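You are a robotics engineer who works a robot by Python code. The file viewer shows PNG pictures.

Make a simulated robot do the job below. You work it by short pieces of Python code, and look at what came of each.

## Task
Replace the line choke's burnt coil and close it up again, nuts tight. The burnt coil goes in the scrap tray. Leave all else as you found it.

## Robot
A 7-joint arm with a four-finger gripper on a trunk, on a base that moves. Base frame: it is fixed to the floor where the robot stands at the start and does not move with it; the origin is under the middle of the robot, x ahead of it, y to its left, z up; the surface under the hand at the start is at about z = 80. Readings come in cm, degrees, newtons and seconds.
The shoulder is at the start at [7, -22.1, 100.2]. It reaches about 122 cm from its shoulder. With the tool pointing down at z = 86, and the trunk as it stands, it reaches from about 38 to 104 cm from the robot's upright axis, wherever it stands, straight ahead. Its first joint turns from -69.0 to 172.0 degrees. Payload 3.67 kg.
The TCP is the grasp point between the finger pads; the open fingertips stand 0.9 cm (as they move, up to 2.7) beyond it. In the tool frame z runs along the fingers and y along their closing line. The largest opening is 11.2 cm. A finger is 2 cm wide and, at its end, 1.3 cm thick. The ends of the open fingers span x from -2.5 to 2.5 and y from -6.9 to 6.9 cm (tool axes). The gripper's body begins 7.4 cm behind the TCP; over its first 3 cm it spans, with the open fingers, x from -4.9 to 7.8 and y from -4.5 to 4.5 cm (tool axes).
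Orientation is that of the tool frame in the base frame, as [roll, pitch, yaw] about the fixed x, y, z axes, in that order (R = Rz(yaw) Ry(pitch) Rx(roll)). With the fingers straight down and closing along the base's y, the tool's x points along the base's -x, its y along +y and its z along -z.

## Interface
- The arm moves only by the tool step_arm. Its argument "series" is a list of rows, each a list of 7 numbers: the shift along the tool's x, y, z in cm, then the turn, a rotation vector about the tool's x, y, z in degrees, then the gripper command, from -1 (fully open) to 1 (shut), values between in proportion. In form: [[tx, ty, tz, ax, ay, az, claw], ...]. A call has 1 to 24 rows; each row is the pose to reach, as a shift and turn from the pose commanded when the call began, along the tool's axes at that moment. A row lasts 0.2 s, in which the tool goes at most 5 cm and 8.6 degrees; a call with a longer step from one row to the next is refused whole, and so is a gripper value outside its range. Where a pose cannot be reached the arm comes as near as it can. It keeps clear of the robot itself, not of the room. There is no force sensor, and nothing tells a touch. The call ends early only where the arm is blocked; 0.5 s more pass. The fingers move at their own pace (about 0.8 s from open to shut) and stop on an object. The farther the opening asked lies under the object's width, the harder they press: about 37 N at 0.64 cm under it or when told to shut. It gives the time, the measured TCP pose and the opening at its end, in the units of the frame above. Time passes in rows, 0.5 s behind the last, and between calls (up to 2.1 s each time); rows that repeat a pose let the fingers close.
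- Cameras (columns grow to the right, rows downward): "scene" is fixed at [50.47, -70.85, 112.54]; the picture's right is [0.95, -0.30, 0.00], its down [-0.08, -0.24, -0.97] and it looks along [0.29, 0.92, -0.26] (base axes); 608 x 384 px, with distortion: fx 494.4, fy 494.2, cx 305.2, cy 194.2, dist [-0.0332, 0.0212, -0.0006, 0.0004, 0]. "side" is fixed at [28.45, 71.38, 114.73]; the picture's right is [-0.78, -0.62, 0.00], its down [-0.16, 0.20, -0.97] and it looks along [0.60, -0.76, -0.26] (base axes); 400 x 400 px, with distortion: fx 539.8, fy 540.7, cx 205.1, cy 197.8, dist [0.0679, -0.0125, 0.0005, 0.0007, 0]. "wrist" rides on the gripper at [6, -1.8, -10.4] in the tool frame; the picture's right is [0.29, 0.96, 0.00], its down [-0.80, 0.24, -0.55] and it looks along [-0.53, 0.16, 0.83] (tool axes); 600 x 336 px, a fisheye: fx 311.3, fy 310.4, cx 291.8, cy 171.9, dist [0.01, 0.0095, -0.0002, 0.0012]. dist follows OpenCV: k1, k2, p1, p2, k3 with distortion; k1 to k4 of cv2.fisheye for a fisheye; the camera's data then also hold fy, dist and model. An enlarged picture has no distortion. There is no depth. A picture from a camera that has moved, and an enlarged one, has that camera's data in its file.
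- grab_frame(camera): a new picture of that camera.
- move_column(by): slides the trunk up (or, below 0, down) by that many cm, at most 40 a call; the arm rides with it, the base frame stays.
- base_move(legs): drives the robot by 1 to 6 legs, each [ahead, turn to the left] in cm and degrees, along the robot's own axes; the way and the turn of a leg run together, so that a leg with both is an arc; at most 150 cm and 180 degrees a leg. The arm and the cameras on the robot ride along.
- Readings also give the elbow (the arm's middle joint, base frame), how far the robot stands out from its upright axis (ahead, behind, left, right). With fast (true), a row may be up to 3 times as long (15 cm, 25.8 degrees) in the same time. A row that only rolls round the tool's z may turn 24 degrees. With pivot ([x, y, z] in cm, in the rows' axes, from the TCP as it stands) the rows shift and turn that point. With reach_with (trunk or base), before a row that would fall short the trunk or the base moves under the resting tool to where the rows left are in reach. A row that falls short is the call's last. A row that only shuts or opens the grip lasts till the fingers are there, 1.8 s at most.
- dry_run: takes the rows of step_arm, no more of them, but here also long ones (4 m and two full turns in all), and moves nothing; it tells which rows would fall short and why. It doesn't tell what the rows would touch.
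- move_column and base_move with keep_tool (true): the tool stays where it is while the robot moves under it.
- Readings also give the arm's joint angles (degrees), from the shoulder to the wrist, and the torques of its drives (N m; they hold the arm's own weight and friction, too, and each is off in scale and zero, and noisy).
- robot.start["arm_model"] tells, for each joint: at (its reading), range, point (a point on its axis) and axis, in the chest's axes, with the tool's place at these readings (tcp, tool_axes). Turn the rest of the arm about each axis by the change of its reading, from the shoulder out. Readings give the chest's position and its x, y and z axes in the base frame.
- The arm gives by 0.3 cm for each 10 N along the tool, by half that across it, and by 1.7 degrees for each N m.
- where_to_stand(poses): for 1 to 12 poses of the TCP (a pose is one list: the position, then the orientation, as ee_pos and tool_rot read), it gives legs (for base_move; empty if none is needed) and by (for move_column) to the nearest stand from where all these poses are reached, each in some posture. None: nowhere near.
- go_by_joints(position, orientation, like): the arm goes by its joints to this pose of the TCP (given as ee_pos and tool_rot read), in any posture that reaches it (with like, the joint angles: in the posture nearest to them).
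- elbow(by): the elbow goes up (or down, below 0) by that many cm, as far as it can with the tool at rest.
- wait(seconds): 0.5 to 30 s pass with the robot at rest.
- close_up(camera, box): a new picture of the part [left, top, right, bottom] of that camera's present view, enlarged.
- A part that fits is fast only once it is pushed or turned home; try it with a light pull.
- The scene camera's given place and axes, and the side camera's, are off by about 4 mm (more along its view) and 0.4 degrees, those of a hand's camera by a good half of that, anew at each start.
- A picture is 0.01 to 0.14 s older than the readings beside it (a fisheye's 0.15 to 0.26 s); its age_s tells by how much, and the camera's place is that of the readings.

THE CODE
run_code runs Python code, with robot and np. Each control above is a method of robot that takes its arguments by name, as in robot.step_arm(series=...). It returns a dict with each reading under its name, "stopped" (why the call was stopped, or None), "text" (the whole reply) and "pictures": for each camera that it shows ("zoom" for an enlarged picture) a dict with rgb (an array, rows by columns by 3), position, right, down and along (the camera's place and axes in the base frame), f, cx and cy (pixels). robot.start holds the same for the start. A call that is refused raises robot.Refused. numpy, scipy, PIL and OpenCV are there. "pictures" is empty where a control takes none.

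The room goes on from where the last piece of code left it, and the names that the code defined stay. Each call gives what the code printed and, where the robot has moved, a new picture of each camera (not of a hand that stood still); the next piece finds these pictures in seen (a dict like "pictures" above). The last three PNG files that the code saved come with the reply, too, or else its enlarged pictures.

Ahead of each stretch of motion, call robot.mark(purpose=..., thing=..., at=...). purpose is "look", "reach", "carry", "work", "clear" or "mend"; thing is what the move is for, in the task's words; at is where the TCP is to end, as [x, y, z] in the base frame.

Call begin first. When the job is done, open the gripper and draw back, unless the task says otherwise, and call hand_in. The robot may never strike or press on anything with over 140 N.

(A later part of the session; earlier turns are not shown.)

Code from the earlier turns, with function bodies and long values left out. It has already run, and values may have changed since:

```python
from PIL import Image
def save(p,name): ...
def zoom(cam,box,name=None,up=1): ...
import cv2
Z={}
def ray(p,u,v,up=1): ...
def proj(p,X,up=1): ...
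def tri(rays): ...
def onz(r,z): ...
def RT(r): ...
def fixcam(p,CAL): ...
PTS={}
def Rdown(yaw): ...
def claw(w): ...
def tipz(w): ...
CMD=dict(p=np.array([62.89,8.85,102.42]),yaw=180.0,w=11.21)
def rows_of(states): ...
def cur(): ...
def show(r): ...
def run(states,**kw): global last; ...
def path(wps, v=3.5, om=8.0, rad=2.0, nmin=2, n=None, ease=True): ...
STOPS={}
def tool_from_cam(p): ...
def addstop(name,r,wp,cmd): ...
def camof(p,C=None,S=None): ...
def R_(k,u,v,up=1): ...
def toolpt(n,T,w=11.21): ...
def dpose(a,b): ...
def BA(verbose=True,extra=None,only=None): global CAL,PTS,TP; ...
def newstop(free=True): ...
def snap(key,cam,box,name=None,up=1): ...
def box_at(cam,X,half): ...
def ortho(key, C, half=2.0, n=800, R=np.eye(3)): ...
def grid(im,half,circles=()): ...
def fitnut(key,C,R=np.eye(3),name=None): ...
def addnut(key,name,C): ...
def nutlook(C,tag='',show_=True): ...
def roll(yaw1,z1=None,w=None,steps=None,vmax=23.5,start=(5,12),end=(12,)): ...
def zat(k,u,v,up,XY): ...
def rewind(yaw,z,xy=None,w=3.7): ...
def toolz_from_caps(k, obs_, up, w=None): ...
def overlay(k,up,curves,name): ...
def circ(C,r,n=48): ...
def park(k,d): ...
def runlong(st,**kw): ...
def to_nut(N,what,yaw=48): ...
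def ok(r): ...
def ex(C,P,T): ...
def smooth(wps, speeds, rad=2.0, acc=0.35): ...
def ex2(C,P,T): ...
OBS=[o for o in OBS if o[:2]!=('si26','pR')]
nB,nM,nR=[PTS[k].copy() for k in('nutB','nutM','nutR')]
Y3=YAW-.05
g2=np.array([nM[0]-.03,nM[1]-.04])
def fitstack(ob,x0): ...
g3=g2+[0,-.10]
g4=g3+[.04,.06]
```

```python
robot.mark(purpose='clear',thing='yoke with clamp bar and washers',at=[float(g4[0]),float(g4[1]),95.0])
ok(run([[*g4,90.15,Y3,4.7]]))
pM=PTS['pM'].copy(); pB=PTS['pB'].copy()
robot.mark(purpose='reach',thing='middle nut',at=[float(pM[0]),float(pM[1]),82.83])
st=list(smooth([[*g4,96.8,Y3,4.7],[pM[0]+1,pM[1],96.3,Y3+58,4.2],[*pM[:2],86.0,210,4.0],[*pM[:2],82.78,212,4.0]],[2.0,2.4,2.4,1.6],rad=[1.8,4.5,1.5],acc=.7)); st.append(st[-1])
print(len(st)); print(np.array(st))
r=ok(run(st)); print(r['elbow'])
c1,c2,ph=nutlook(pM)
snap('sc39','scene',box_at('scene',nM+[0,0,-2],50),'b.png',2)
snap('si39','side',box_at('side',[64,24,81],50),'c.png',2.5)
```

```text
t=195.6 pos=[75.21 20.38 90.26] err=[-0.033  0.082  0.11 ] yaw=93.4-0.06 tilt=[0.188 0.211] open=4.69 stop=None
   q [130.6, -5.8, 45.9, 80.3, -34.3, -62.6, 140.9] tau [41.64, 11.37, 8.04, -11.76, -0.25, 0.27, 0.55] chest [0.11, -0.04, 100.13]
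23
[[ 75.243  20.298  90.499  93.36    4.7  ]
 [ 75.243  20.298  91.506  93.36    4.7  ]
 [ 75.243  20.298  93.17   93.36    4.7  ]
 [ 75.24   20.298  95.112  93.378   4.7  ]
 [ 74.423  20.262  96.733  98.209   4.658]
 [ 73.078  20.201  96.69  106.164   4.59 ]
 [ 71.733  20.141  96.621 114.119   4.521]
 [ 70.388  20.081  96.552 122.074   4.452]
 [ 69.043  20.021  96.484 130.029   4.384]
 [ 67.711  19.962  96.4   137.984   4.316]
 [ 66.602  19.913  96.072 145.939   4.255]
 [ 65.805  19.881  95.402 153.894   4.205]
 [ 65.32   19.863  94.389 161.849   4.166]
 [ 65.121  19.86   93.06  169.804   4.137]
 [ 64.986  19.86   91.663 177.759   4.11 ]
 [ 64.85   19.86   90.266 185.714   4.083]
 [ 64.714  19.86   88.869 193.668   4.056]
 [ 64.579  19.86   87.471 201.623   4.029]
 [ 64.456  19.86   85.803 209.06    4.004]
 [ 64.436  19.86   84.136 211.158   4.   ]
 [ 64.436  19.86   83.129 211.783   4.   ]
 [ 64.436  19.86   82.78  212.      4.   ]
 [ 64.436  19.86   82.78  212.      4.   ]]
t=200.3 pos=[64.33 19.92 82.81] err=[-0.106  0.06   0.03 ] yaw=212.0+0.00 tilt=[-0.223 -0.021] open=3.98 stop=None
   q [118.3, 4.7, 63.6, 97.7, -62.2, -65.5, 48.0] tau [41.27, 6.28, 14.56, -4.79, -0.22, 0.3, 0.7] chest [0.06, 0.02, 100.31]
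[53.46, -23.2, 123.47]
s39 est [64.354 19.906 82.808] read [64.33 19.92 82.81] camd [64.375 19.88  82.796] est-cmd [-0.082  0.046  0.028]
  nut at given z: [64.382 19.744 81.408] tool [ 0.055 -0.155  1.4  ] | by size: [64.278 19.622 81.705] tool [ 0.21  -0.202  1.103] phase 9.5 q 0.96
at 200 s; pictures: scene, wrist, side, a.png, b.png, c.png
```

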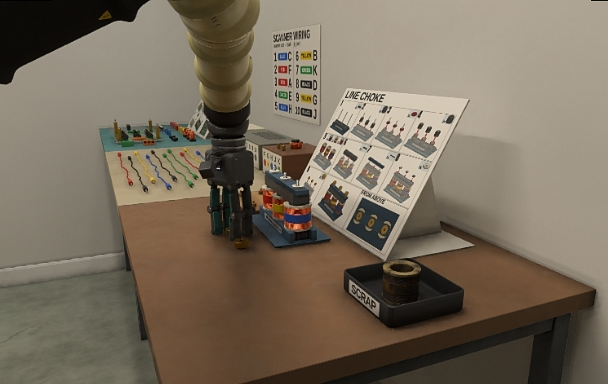

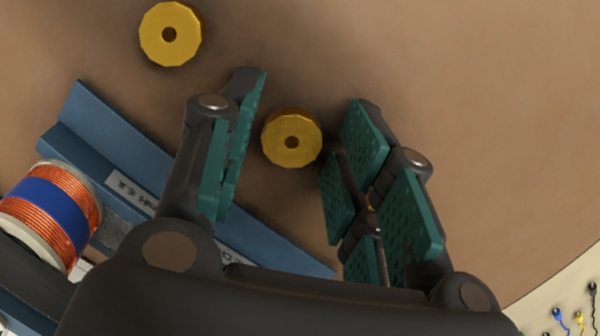

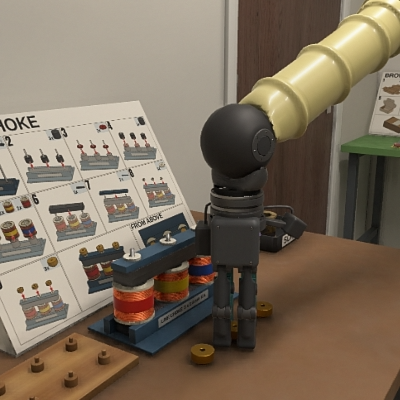

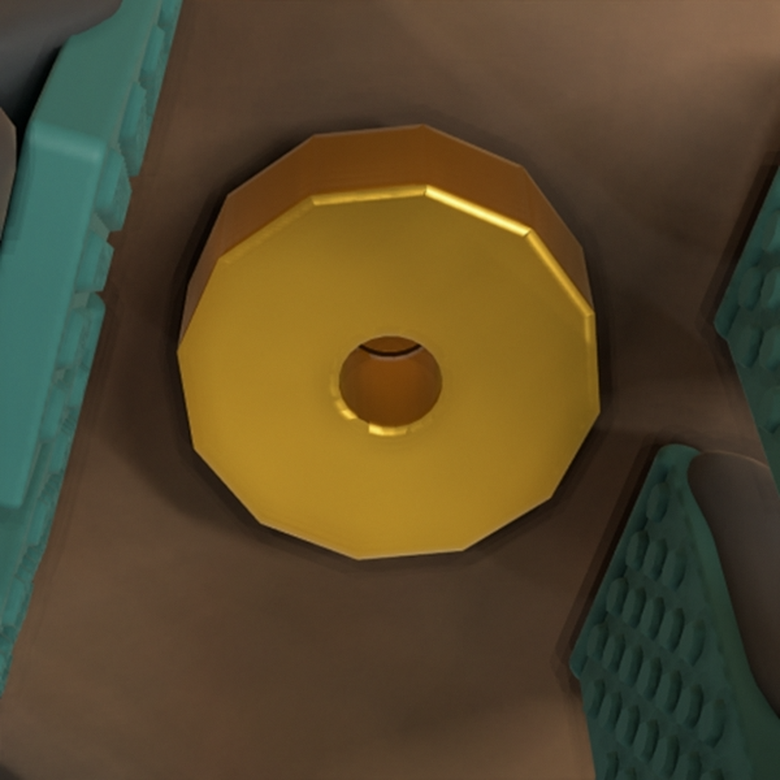

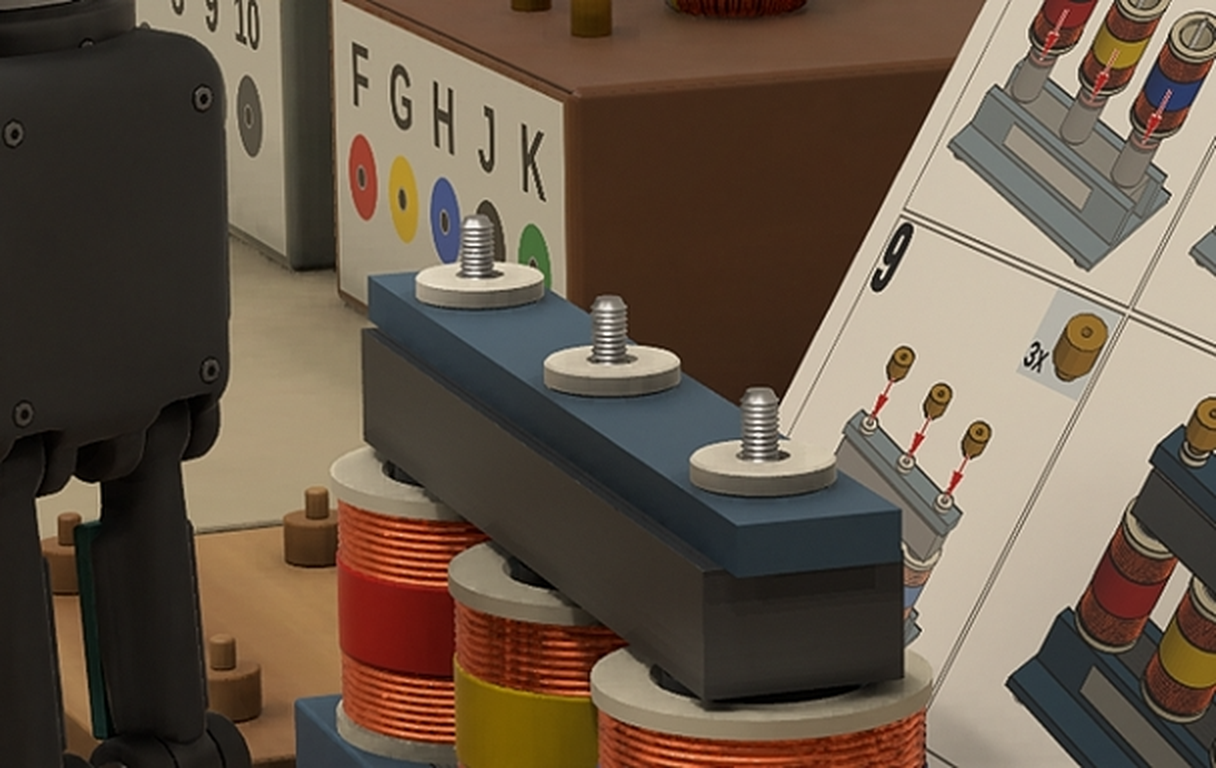

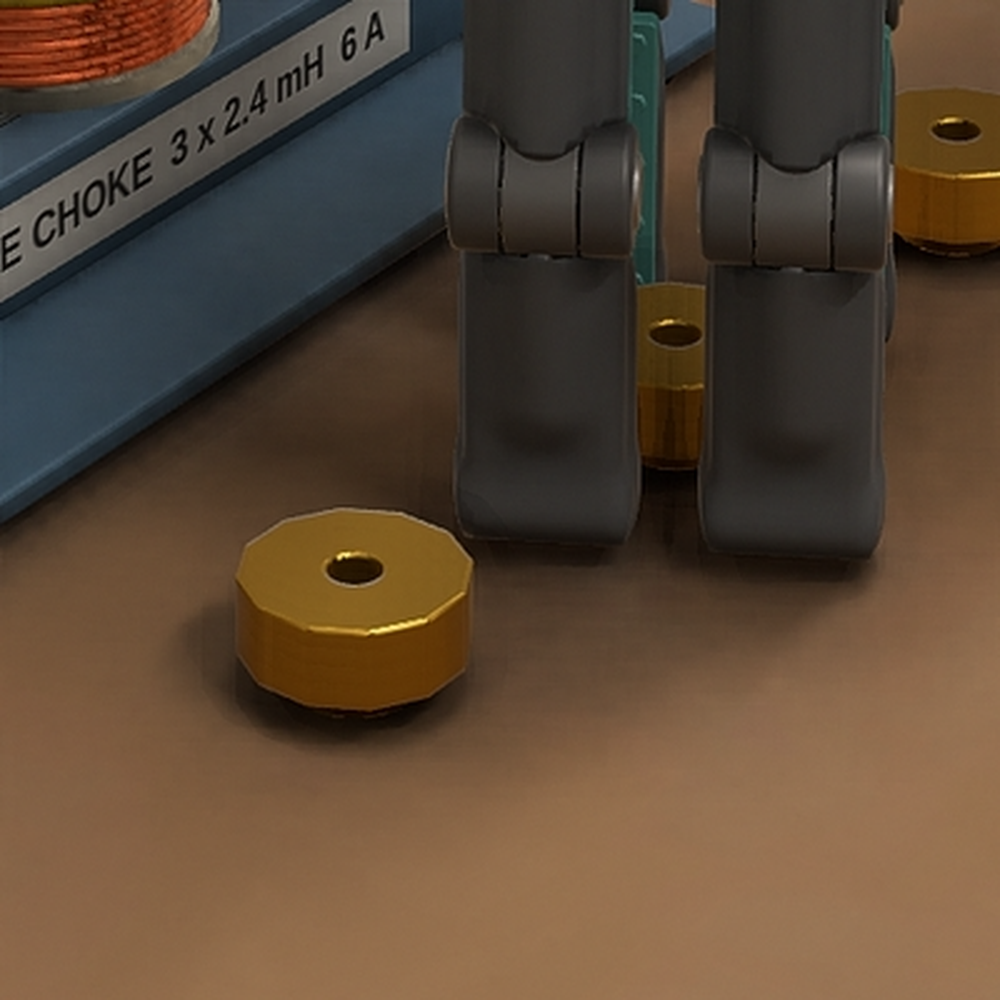

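```python
def intool(k,u,v,up,z):
    X=onz(R_(k,u,v,up),z); R,t=STOPS[Z[k]['stop']]['est']; return R.T@(X-t),X-t
a,dw=intool('ws39',390.5,382,1.3,81.408); print(a,dw)
OBS+=[('si39','pR',354,568,2.5,2)]
pR=tri([R_('si39',354,568,2.5),R_('sc27',964,263,2)]); print(pR); pR=pR[0]
c=cur(); g=c[:2]+dw[:2]*.9
ok(run([[*g,c[2],c[3],3.4],[*g,c[2],c[3],0]]))
def carry_nut(N,what,yaw,off=(0,0)):
    c=cur(); g=np.array(N[:2])+off
    robot.mark(purpose='carry',thing=what,at=[float(N[0]),float(N[1]),93.93])
    st=list(smooth([[c[0],c[1],c[2]+3,c[3]+8,0],[c[0]+1.2,c[1],97.0,(c[3]+yaw)/2,0],[*g,97.2,yaw-2,0],[*g,94.85,yaw,0]],[1.6,2.4,2.4,1.1],rad=[1.5,4.5,1.2],acc=.7)); st.append(st[-1])
    print(len(st)); return ok(run(st))
r=carry_nut(nM,'middle nut',330,off=(-.04,-.03))
s=newstop()
snap('wr40','wrist',box_at('wrist',[*nM[:2],93.4],55),'a.png',1.5)
snap('sc40','scene',box_at('scene',nM+[0,0,.5],33),'b.png',2)
snap('si40','side',box_at('side',nM+[0,0,1.5],33),'c.png',3)
```

```text
[ 0.058 -0.152  1.4  ] [ 0.026 -0.162 -1.4  ]
(array([64.056, 26.85 , 81.415]), [0.004, 0.004])
t=201.0 pos=[64.35 19.73 83.  ] err=[-0.109  0.016  0.22 ] yaw=212.0+0.00 tilt=[-0.223 -0.021] open=2.53 stop=None
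   q [118.4, 4.9, 63.5, 97.9, -62.3, -65.4, 48.1] tau [40.98, 6.3, 14.72, -6.01, -0.17, 0.23, 0.4] chest [0.05, 0.02, 100.32]
20
t=205.1 pos=[75.29 20.32 94.93] err=[ 0.097 -0.028  0.08 ] yaw=330.0+0.10 tilt=[-0.21   0.236] open=2.53 stop=None
   q [109.7, 6.0, 81.8, 78.5, -69.4, -88.1, -79.3] tau [47.69, 4.97, 17.32, -4.82, -0.32, 0.24, 0.43] chest [-0.04, -0.02, 100.19]
s40 est [75.278 20.275 94.92 ] read [75.29 20.32 94.93] camd [75.277 20.191 94.894] est-cmd [ 0.085 -0.073  0.07 ]
at 205 s; pictures: scene, wrist, side, a.png, b.png, c.png
```

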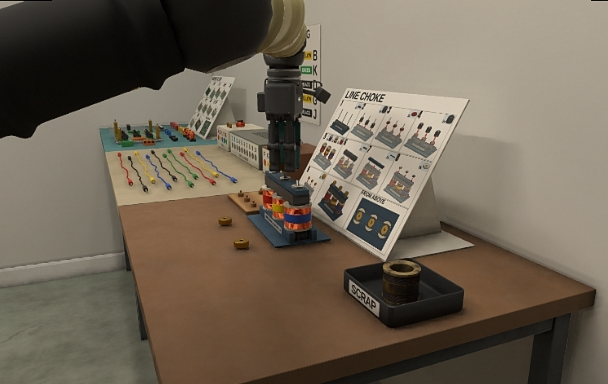

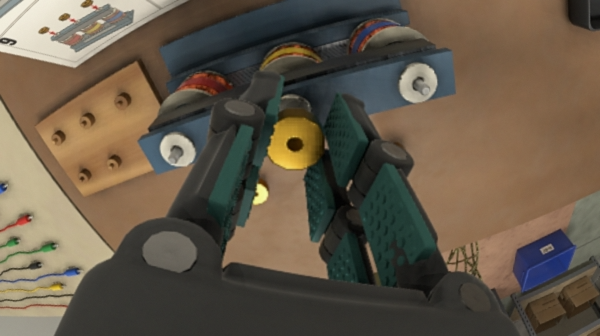

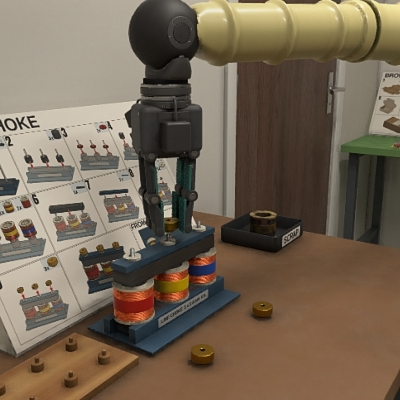

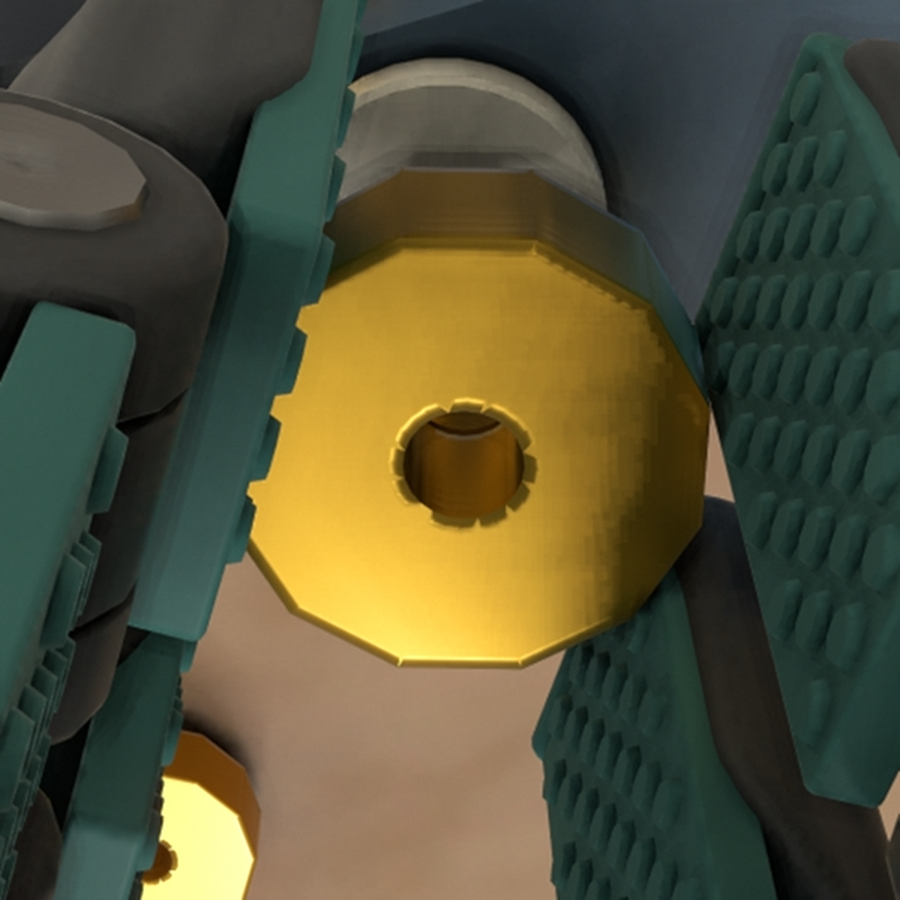

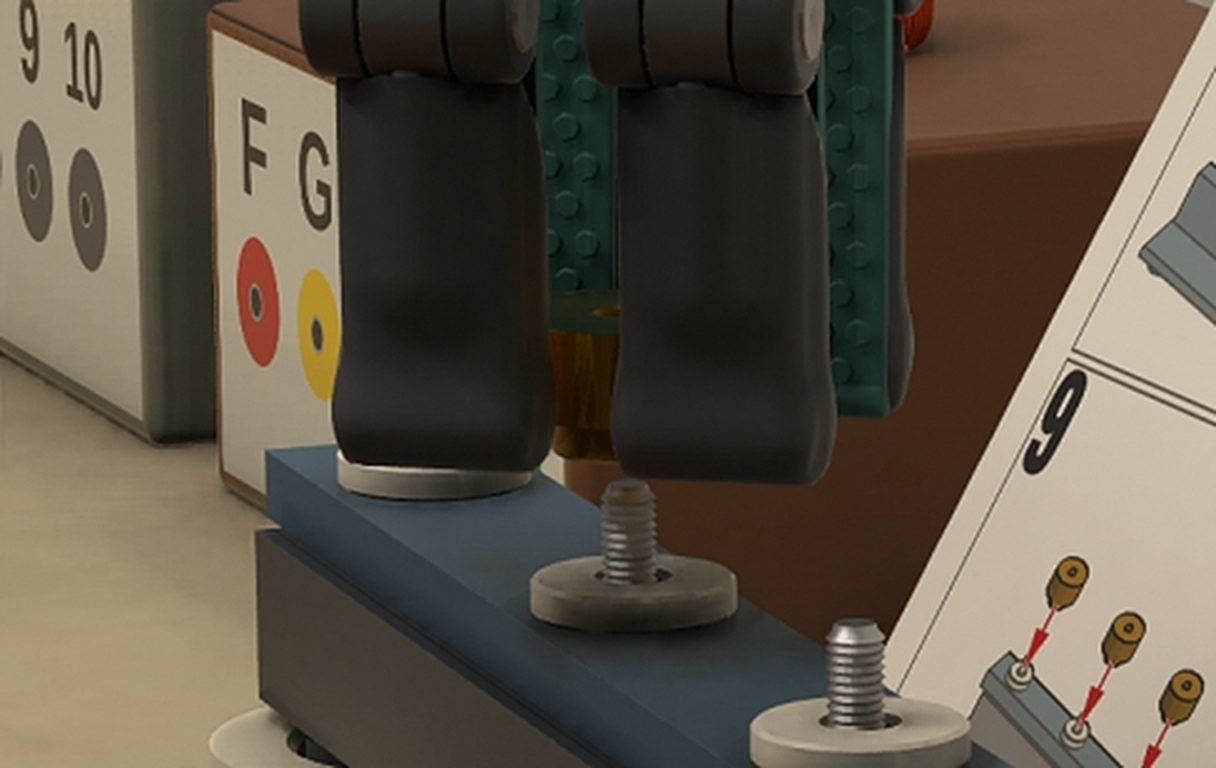

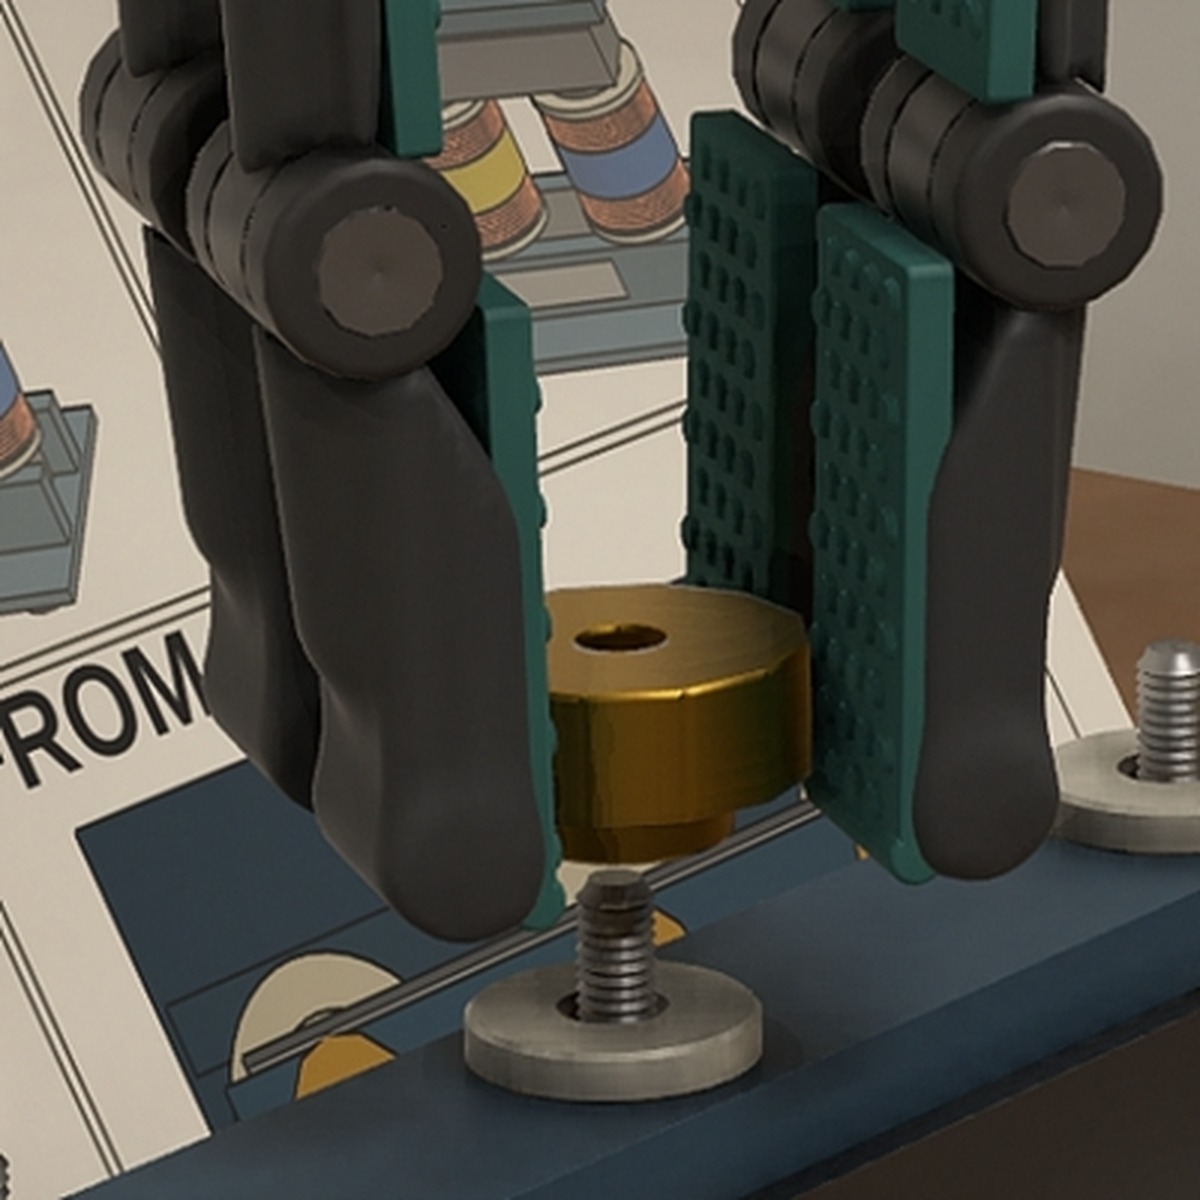

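```python
print(zat('si40',620,637,3,nM),zat('si40',614,878,3,nM),zat('sc40',627,484,2,nM))
print(intool('wr40',464,464,1.5,93.43), toolz_from_caps('si40',[('T:cap-4',380,270),('T:cap+4',1064,205)],3))
c=cur(); g=c[:2]+[.02,.07]
r=ok(run([[*g,z,c[3],0] for z in (94.72,94.55,94.38,94.2,94.02,93.88,93.78,93.78)]))
s=newstop(False)
snap('si41','side',box_at('side',nM+[0,0,1.5],33),'c.png',3)
snap('wr41','wrist',box_at('wrist',[*nM[:2],92.5],55),'a.png',1.2)
```

```text
(np.float64(93.46676919340946), np.float64(-0.0654688298046561)) (np.float64(91.61137430129233), np.float64(0.009791105264937153)) (np.float64(91.60837035688445), np.float64(-0.006516635693581007))
(array([-0.046,  0.005,  1.491]), array([-0.045,  0.023, -1.49 ])) (array([75.252, 20.254, 94.902]), array([-7.062,  1.183,  7.252, -1.077]))
t=206.8 pos=[75.31 20.45 93.94] err=[0.097 0.032 0.16 ] yaw=330.0+0.00 tilt=[-0.21   0.237] open=2.53 stop=None
   q [109.1, 5.9, 81.8, 78.6, -70.1, -87.9, -79.0] tau [44.15, 0.74, 16.3, -2.72, 0.28, 0.8, 0.66] chest [0.09, -0.15, 100.07]
s41 est [75.353 20.376 93.968] read [75.31 20.45 93.94] camd [75.431 20.257 94.001] est-cmd [ 0.141 -0.042  0.188]
at 207 s; pictures: scene, wrist, side, c.png, a.png
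```

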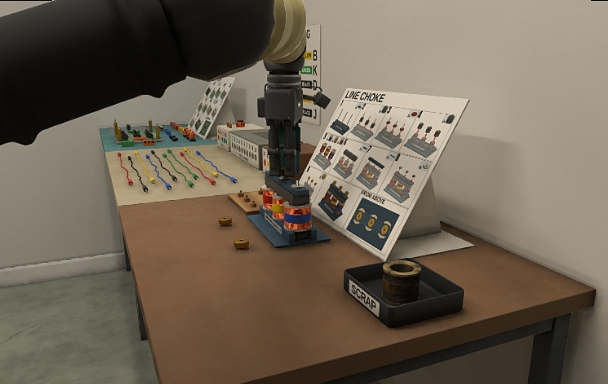

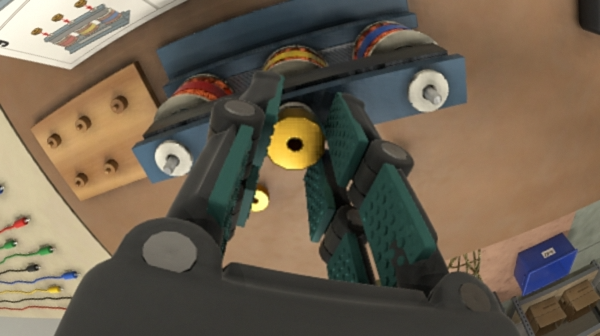

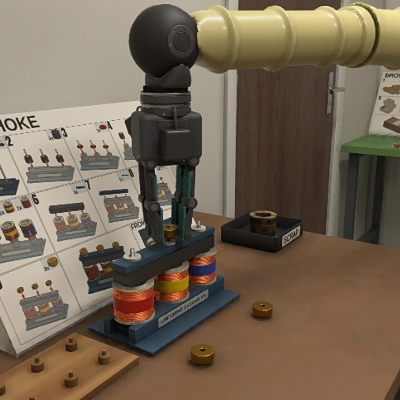

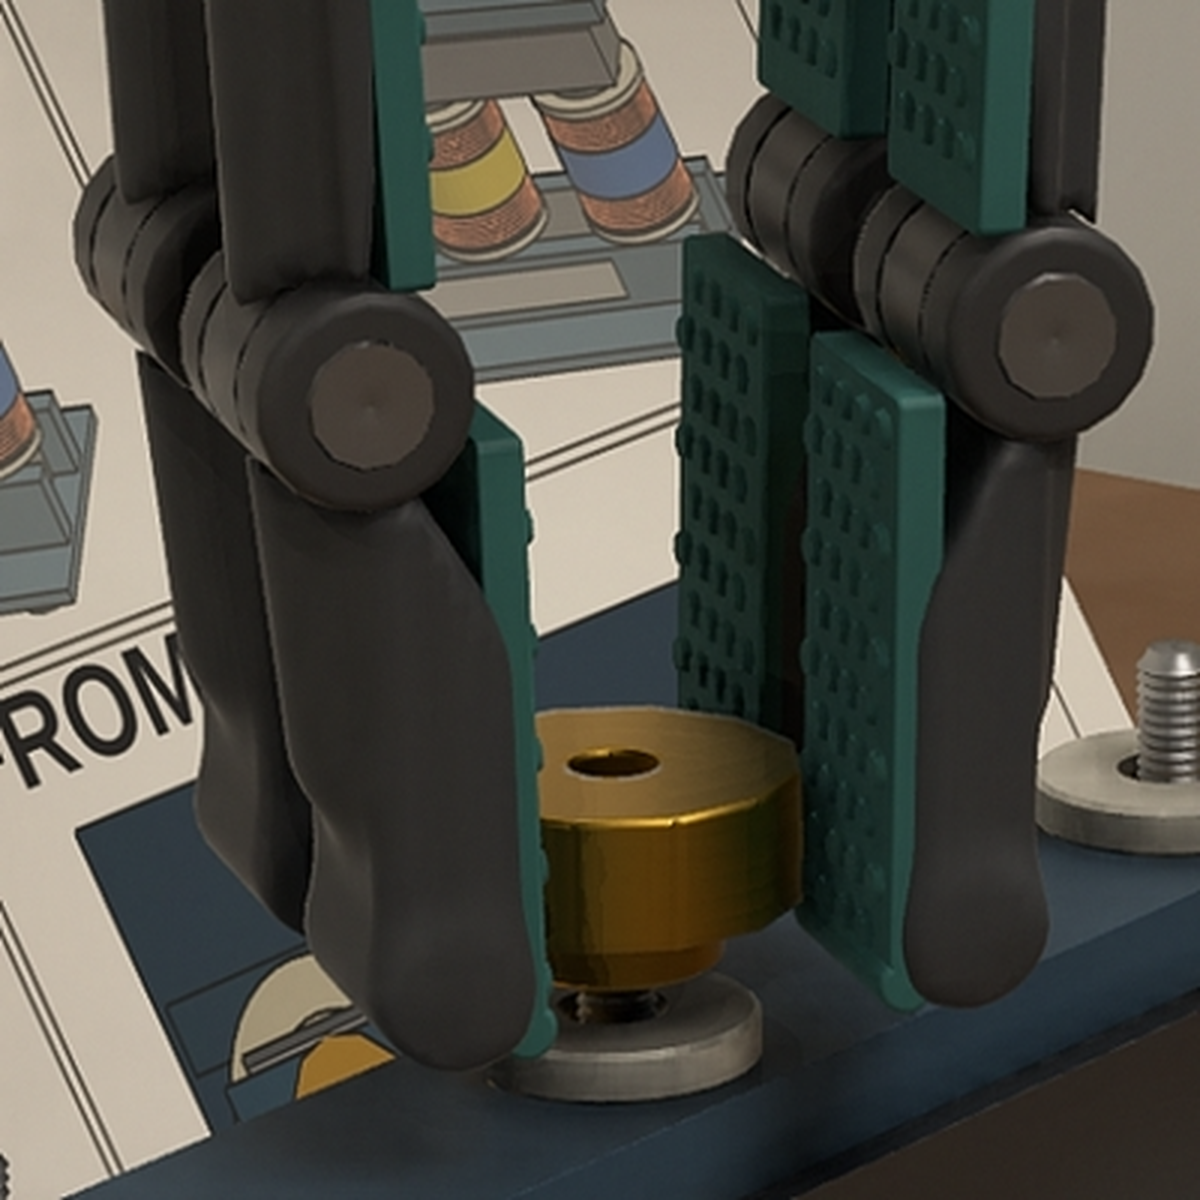

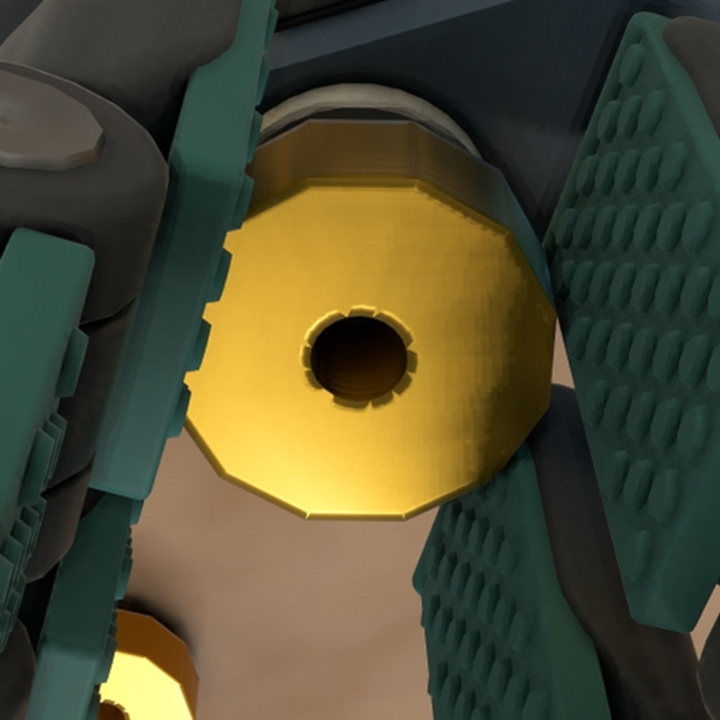

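```python
print(zat('si41',612,763,3,nM))
robot.mark(purpose='work',thing='middle nut',at=[float(nM[0]),float(nM[1]),93.55])
r=ok(run(roll(62,z1=93.66,start=(5,12),end=(12,4)))); print(r['elbow'])
s=newstop(False)
BM=box_at('scene',nM+[0,0,-.3],25)
snap('sc42','scene',BM,'b.png',2)
```

```text
(np.float64(92.50053905496769), np.float64(0.009381059181752738))
t=210.0 pos=[75.41 20.35 93.73] err=[ 0.197 -0.068  0.07 ] yaw=62.0-0.40 tilt=[-0.04   0.136] open=2.53 stop=None
   q [135.4, -8.6, 41.6, 78.8, -25.6, -63.3, 167.2] tau [38.6, 11.61, 4.65, -9.67, -0.08, 0.05, 0.4] chest [0.04, -0.01, 100.11]
[45.03, -12.24, 134.63]
s42 est [75.359 20.409 93.782] read [75.41 20.35 93.73] camd [75.294 20.507 93.854] est-cmd [ 0.147 -0.009  0.122]
at 210 s; pictures: scene, wrist, side, b.png
```

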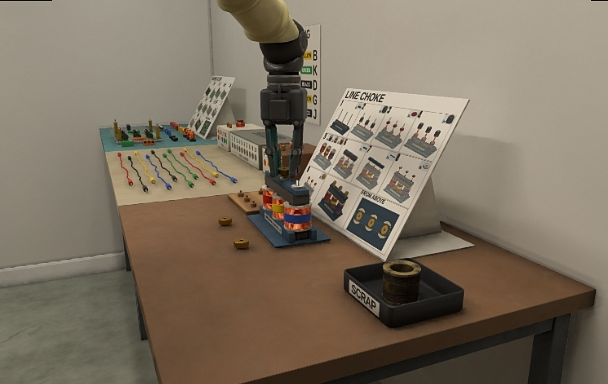

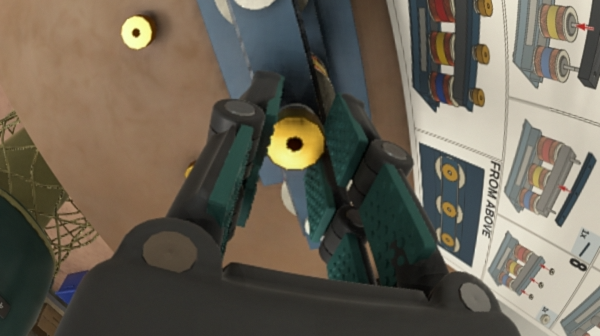

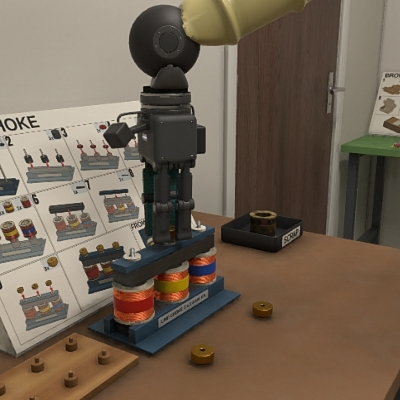

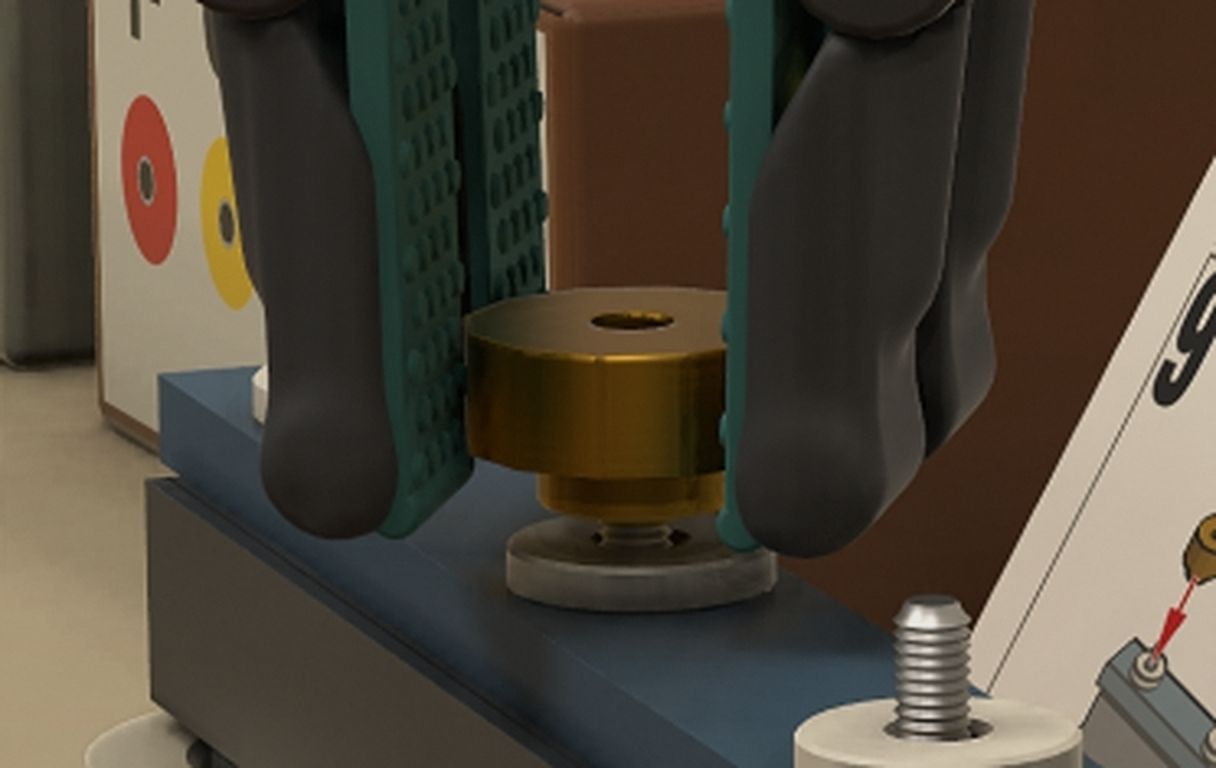

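```python
print('now',zat('sc42',633,320.5,2,nM),'tight',zat('sc13',581,362.5,2,nM),'378',zat('sc15',581,355.5,2,nM),'1104',zat('sc16',581,343,2,nM))
def side_by_side(keys,N,name,half=1.9,zc=91.6,n=600):
    # the same vertical plane through the rod, from several pictures of one fixed camera
    out=[]
    for k in keys:
        q=camof(Z[k]); d=np.array(N)-q['position']; d[2]=0; d/=np.linalg.norm(d); rt=np.array([d[1],-d[0],0])
        im=ortho(k,[*N[:2],zc],half,n,np.stack([rt,[0,0,1],d],1)).copy()
        for z in np.arange(90.0,93.5,.1):
            y=int(round((zc+half-z)/(2*half)*(n-1))); cv2.line(im,(0,y),(25 if round(z*10)%5 else 60,y),(0,255,0),1)
        y=int(round((zc+half-N[2])/(2*half)*(n-1))); cv2.line(im,(0,y),(n,y),(255,0,0),1)
        out.append(im)
    Image.fromarray(np.hstack(out)).save(name)
side_by_side(['sc13','sc16','sc42'],nM,'a.png')
```

```text
now (np.float64(92.42631267970614), np.float64(-0.017962123553292852)) tight (np.float64(92.12341441530499), np.float64(-0.006860019409160099)) 378 (np.float64(92.22687348999642), np.float64(-0.008243843794682983)) 1104 (np.float64(92.41148067815055), np.float64(-0.010713070399432378))
at 210 s; pictures: a.png
```

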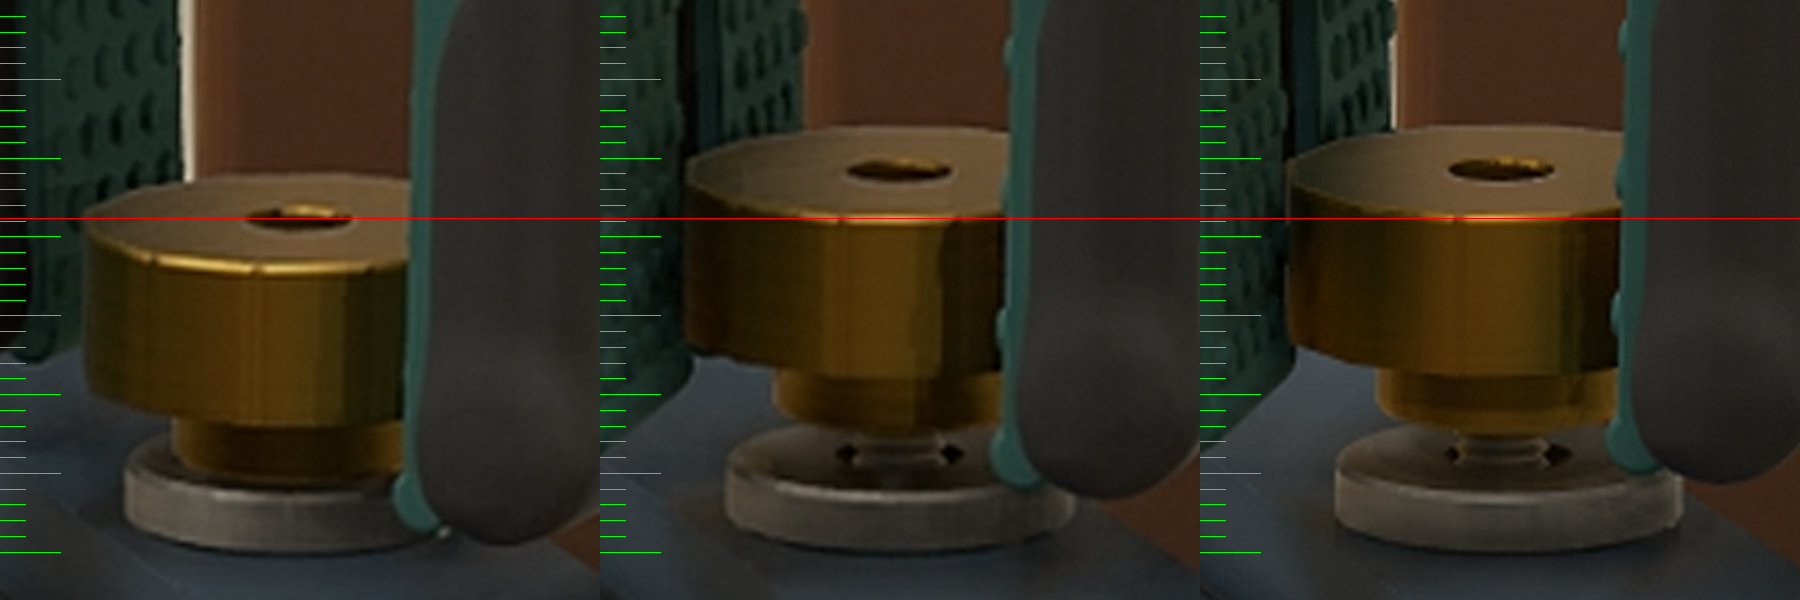

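```python
def down_stroke(z0,xy=None,y0=415,y1=62):
    ok(rewind(y0,z0,xy=xy)); 
    return ok(run(roll(y1,z1=z0-.1*(y0-y1)/360-.02,start=(10,),end=(12,4))))
down_stroke(93.82,xy=[75.22,20.39]); print(last['elbow'])
down_stroke(93.72)
s=newstop(False); snap('sc43','scene',BM,None)
side_by_side(['sc13','sc15','sc43'],nM,'a.png')
```

```text
t=215.2 pos=[75.29 20.43 93.98] err=[0.07 0.04 0.16] yaw=415.0+0.10 tilt=[ 0.082 -0.057] open=2.54 stop=None
   q [105.0, 6.2, 87.6, 78.6, -75.3, -92.3, -162.7] tau [47.22, 1.42, 17.92, -0.45, 0.31, 0.56, 0.63] chest [-0.04, -0.04, 99.98]
t=219.1 pos=[75.25 20.42 93.88] err=[0.03  0.03  0.178] yaw=62.0+0.10 tilt=[-0.13   0.182] open=2.54 stop=None
   q [135.4, -8.8, 41.3, 78.7, -25.1, -63.3, 166.4] tau [39.83, 14.48, 3.43, -11.99, -0.66, -0.07, 0.58] chest [-0.07, -0.1, 100.27]
[44.86, -11.7, 134.62]
t=224.1 pos=[75.22 20.39 93.86] err=[0.   0.   0.14] yaw=415.0-0.10 tilt=[0.058 0.082] open=2.54 stop=None
   q [105.1, 6.3, 87.4, 78.7, -75.1, -92.0, -162.5] tau [46.15, 0.81, 16.05, -0.08, 0.39, 0.13, 0.61] chest [-0.02, -0.03, 100.14]
t=227.9 pos=[75.2  20.4  93.72] err=[-0.02   0.01   0.118] yaw=62.0+0.00 tilt=[0.094 0.177] open=2.54 stop=None
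   q [135.1, -8.2, 42.2, 79.0, -26.5, -63.3, 167.4] tau [39.29, 13.38, 6.88, -9.84, 0.36, -0.01, 0.63] chest [-0.0, -0.11, 100.05]
s43 est [75.218 20.385 93.708] read [75.2  20.4  93.72] camd [75.252 20.376 93.682] est-cmd [-0.002 -0.005  0.106]
at 228 s; pictures: scene, wrist, side, a.png
```

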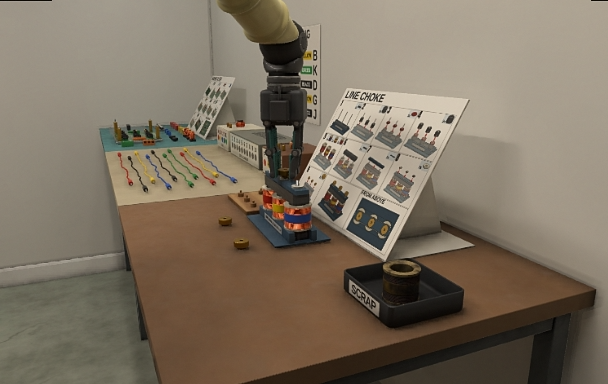

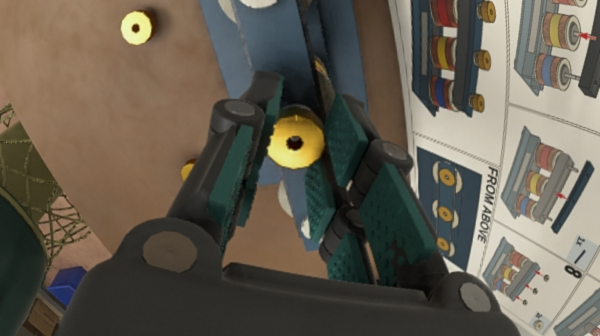

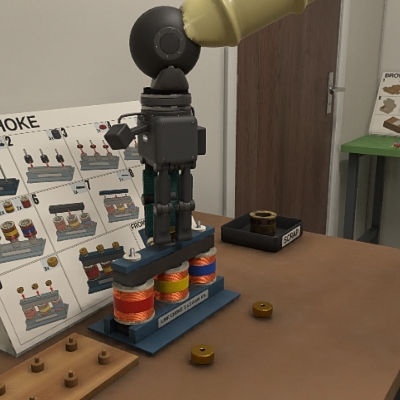

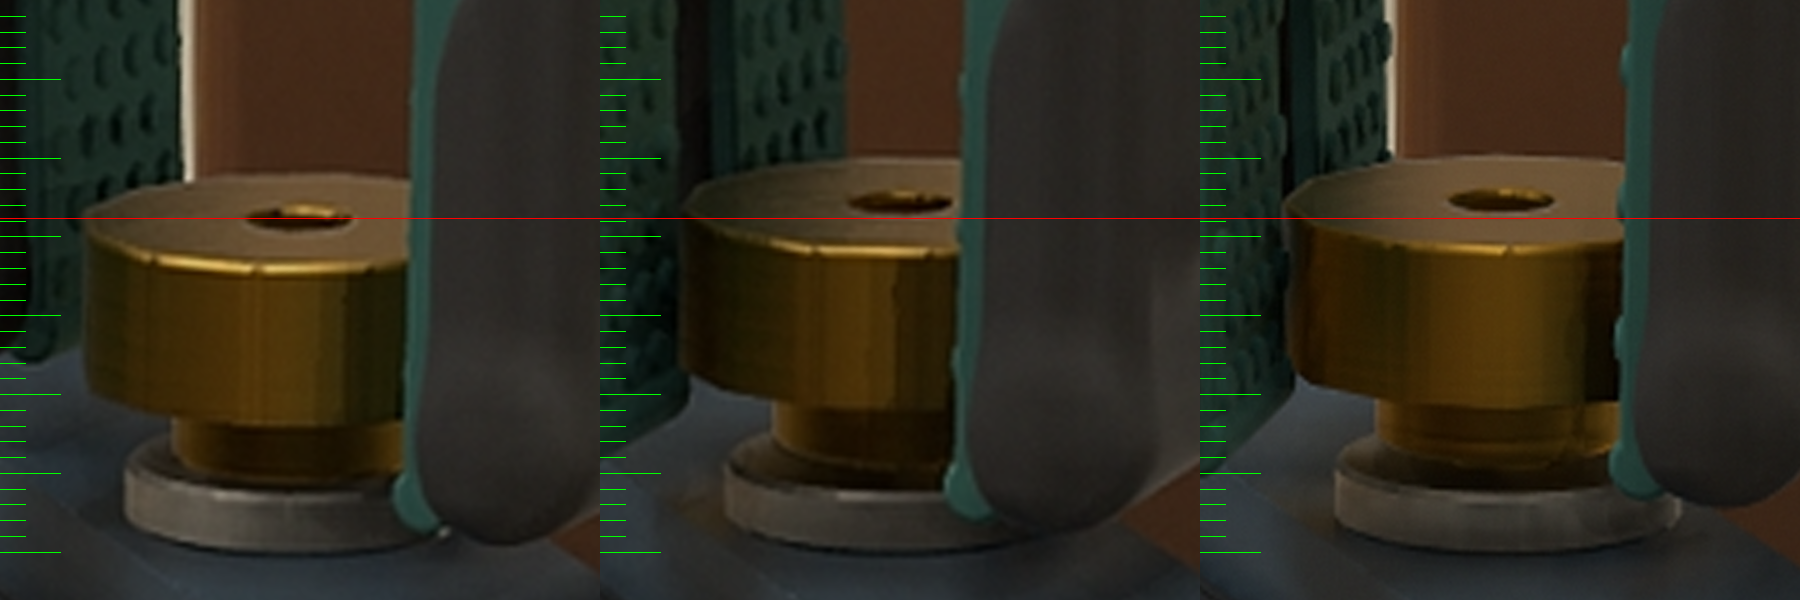

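```python
down_stroke(93.62)
s=newstop(False); snap('sc44','scene',BM,None)
side_by_side(['sc13','sc44'],nM,'b.png')
ok(rewind(180,93.53))
def phase(C,name=None):
    s=newstop(False); k='w'+s; snap(k,'wrist',box_at('wrist',C,55),name,1.2)
    c,rr,ph,q=fitnut(k,C); print(f'   nut phase {ph:.1f} (to tool {(ph-CMD["yaw"])%30:.1f}) q {q:.2f} tau7 {last["joint torques"][6]}'); return ph
phase(nM,'a.png')
```

```text
t=232.7 pos=[75.19 20.37 93.69] err=[-0.03 -0.02  0.07] yaw=415.0+0.20 tilt=[ 0. -0.] open=2.54 stop=None
   q [104.7, 6.3, 87.7, 78.8, -75.5, -92.2, -162.6] tau [46.59, 2.14, 15.53, -0.6, 0.26, 0.33, 0.66] chest [-0.01, -0.04, 100.05]
t=236.5 pos=[75.23 20.31 93.62] err=[ 0.01  -0.08   0.118] yaw=62.0-0.40 tilt=[0.183 0.128] open=2.54 stop=None
   q [135.2, -8.4, 41.8, 79.1, -26.1, -63.0, 167.5] tau [39.86, 13.19, 6.92, -10.15, 0.47, 0.05, 0.54] chest [-0.08, 0.02, 100.17]
s44 est [75.257 20.321 93.561] read [75.23 20.31 93.62] camd [75.303 20.338 93.472] est-cmd [ 0.037 -0.069  0.059]
t=239.6 pos=[75.21 20.33 93.59] err=[-0.01 -0.06  0.06] yaw=180.0+0.10 tilt=[0.1 0.2] open=2.54 stop=None
   q [122.1, 1.7, 62.6, 79.0, -52.0, -74.3, 63.8] tau [43.9, 8.62, 12.62, -9.3, -0.31, 0.15, 0.5] chest [0.03, -0.04, 100.28]
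s45 est [75.252 20.339 93.547] read [75.21 20.33 93.59] camd [75.304 20.361 93.477] est-cmd [ 0.032 -0.051  0.017]
   nut phase 22.3 (to tool 22.3) q 0.51 tau7 0.5
at 240 s; pictures: scene, wrist, side, b.png, a.png
```

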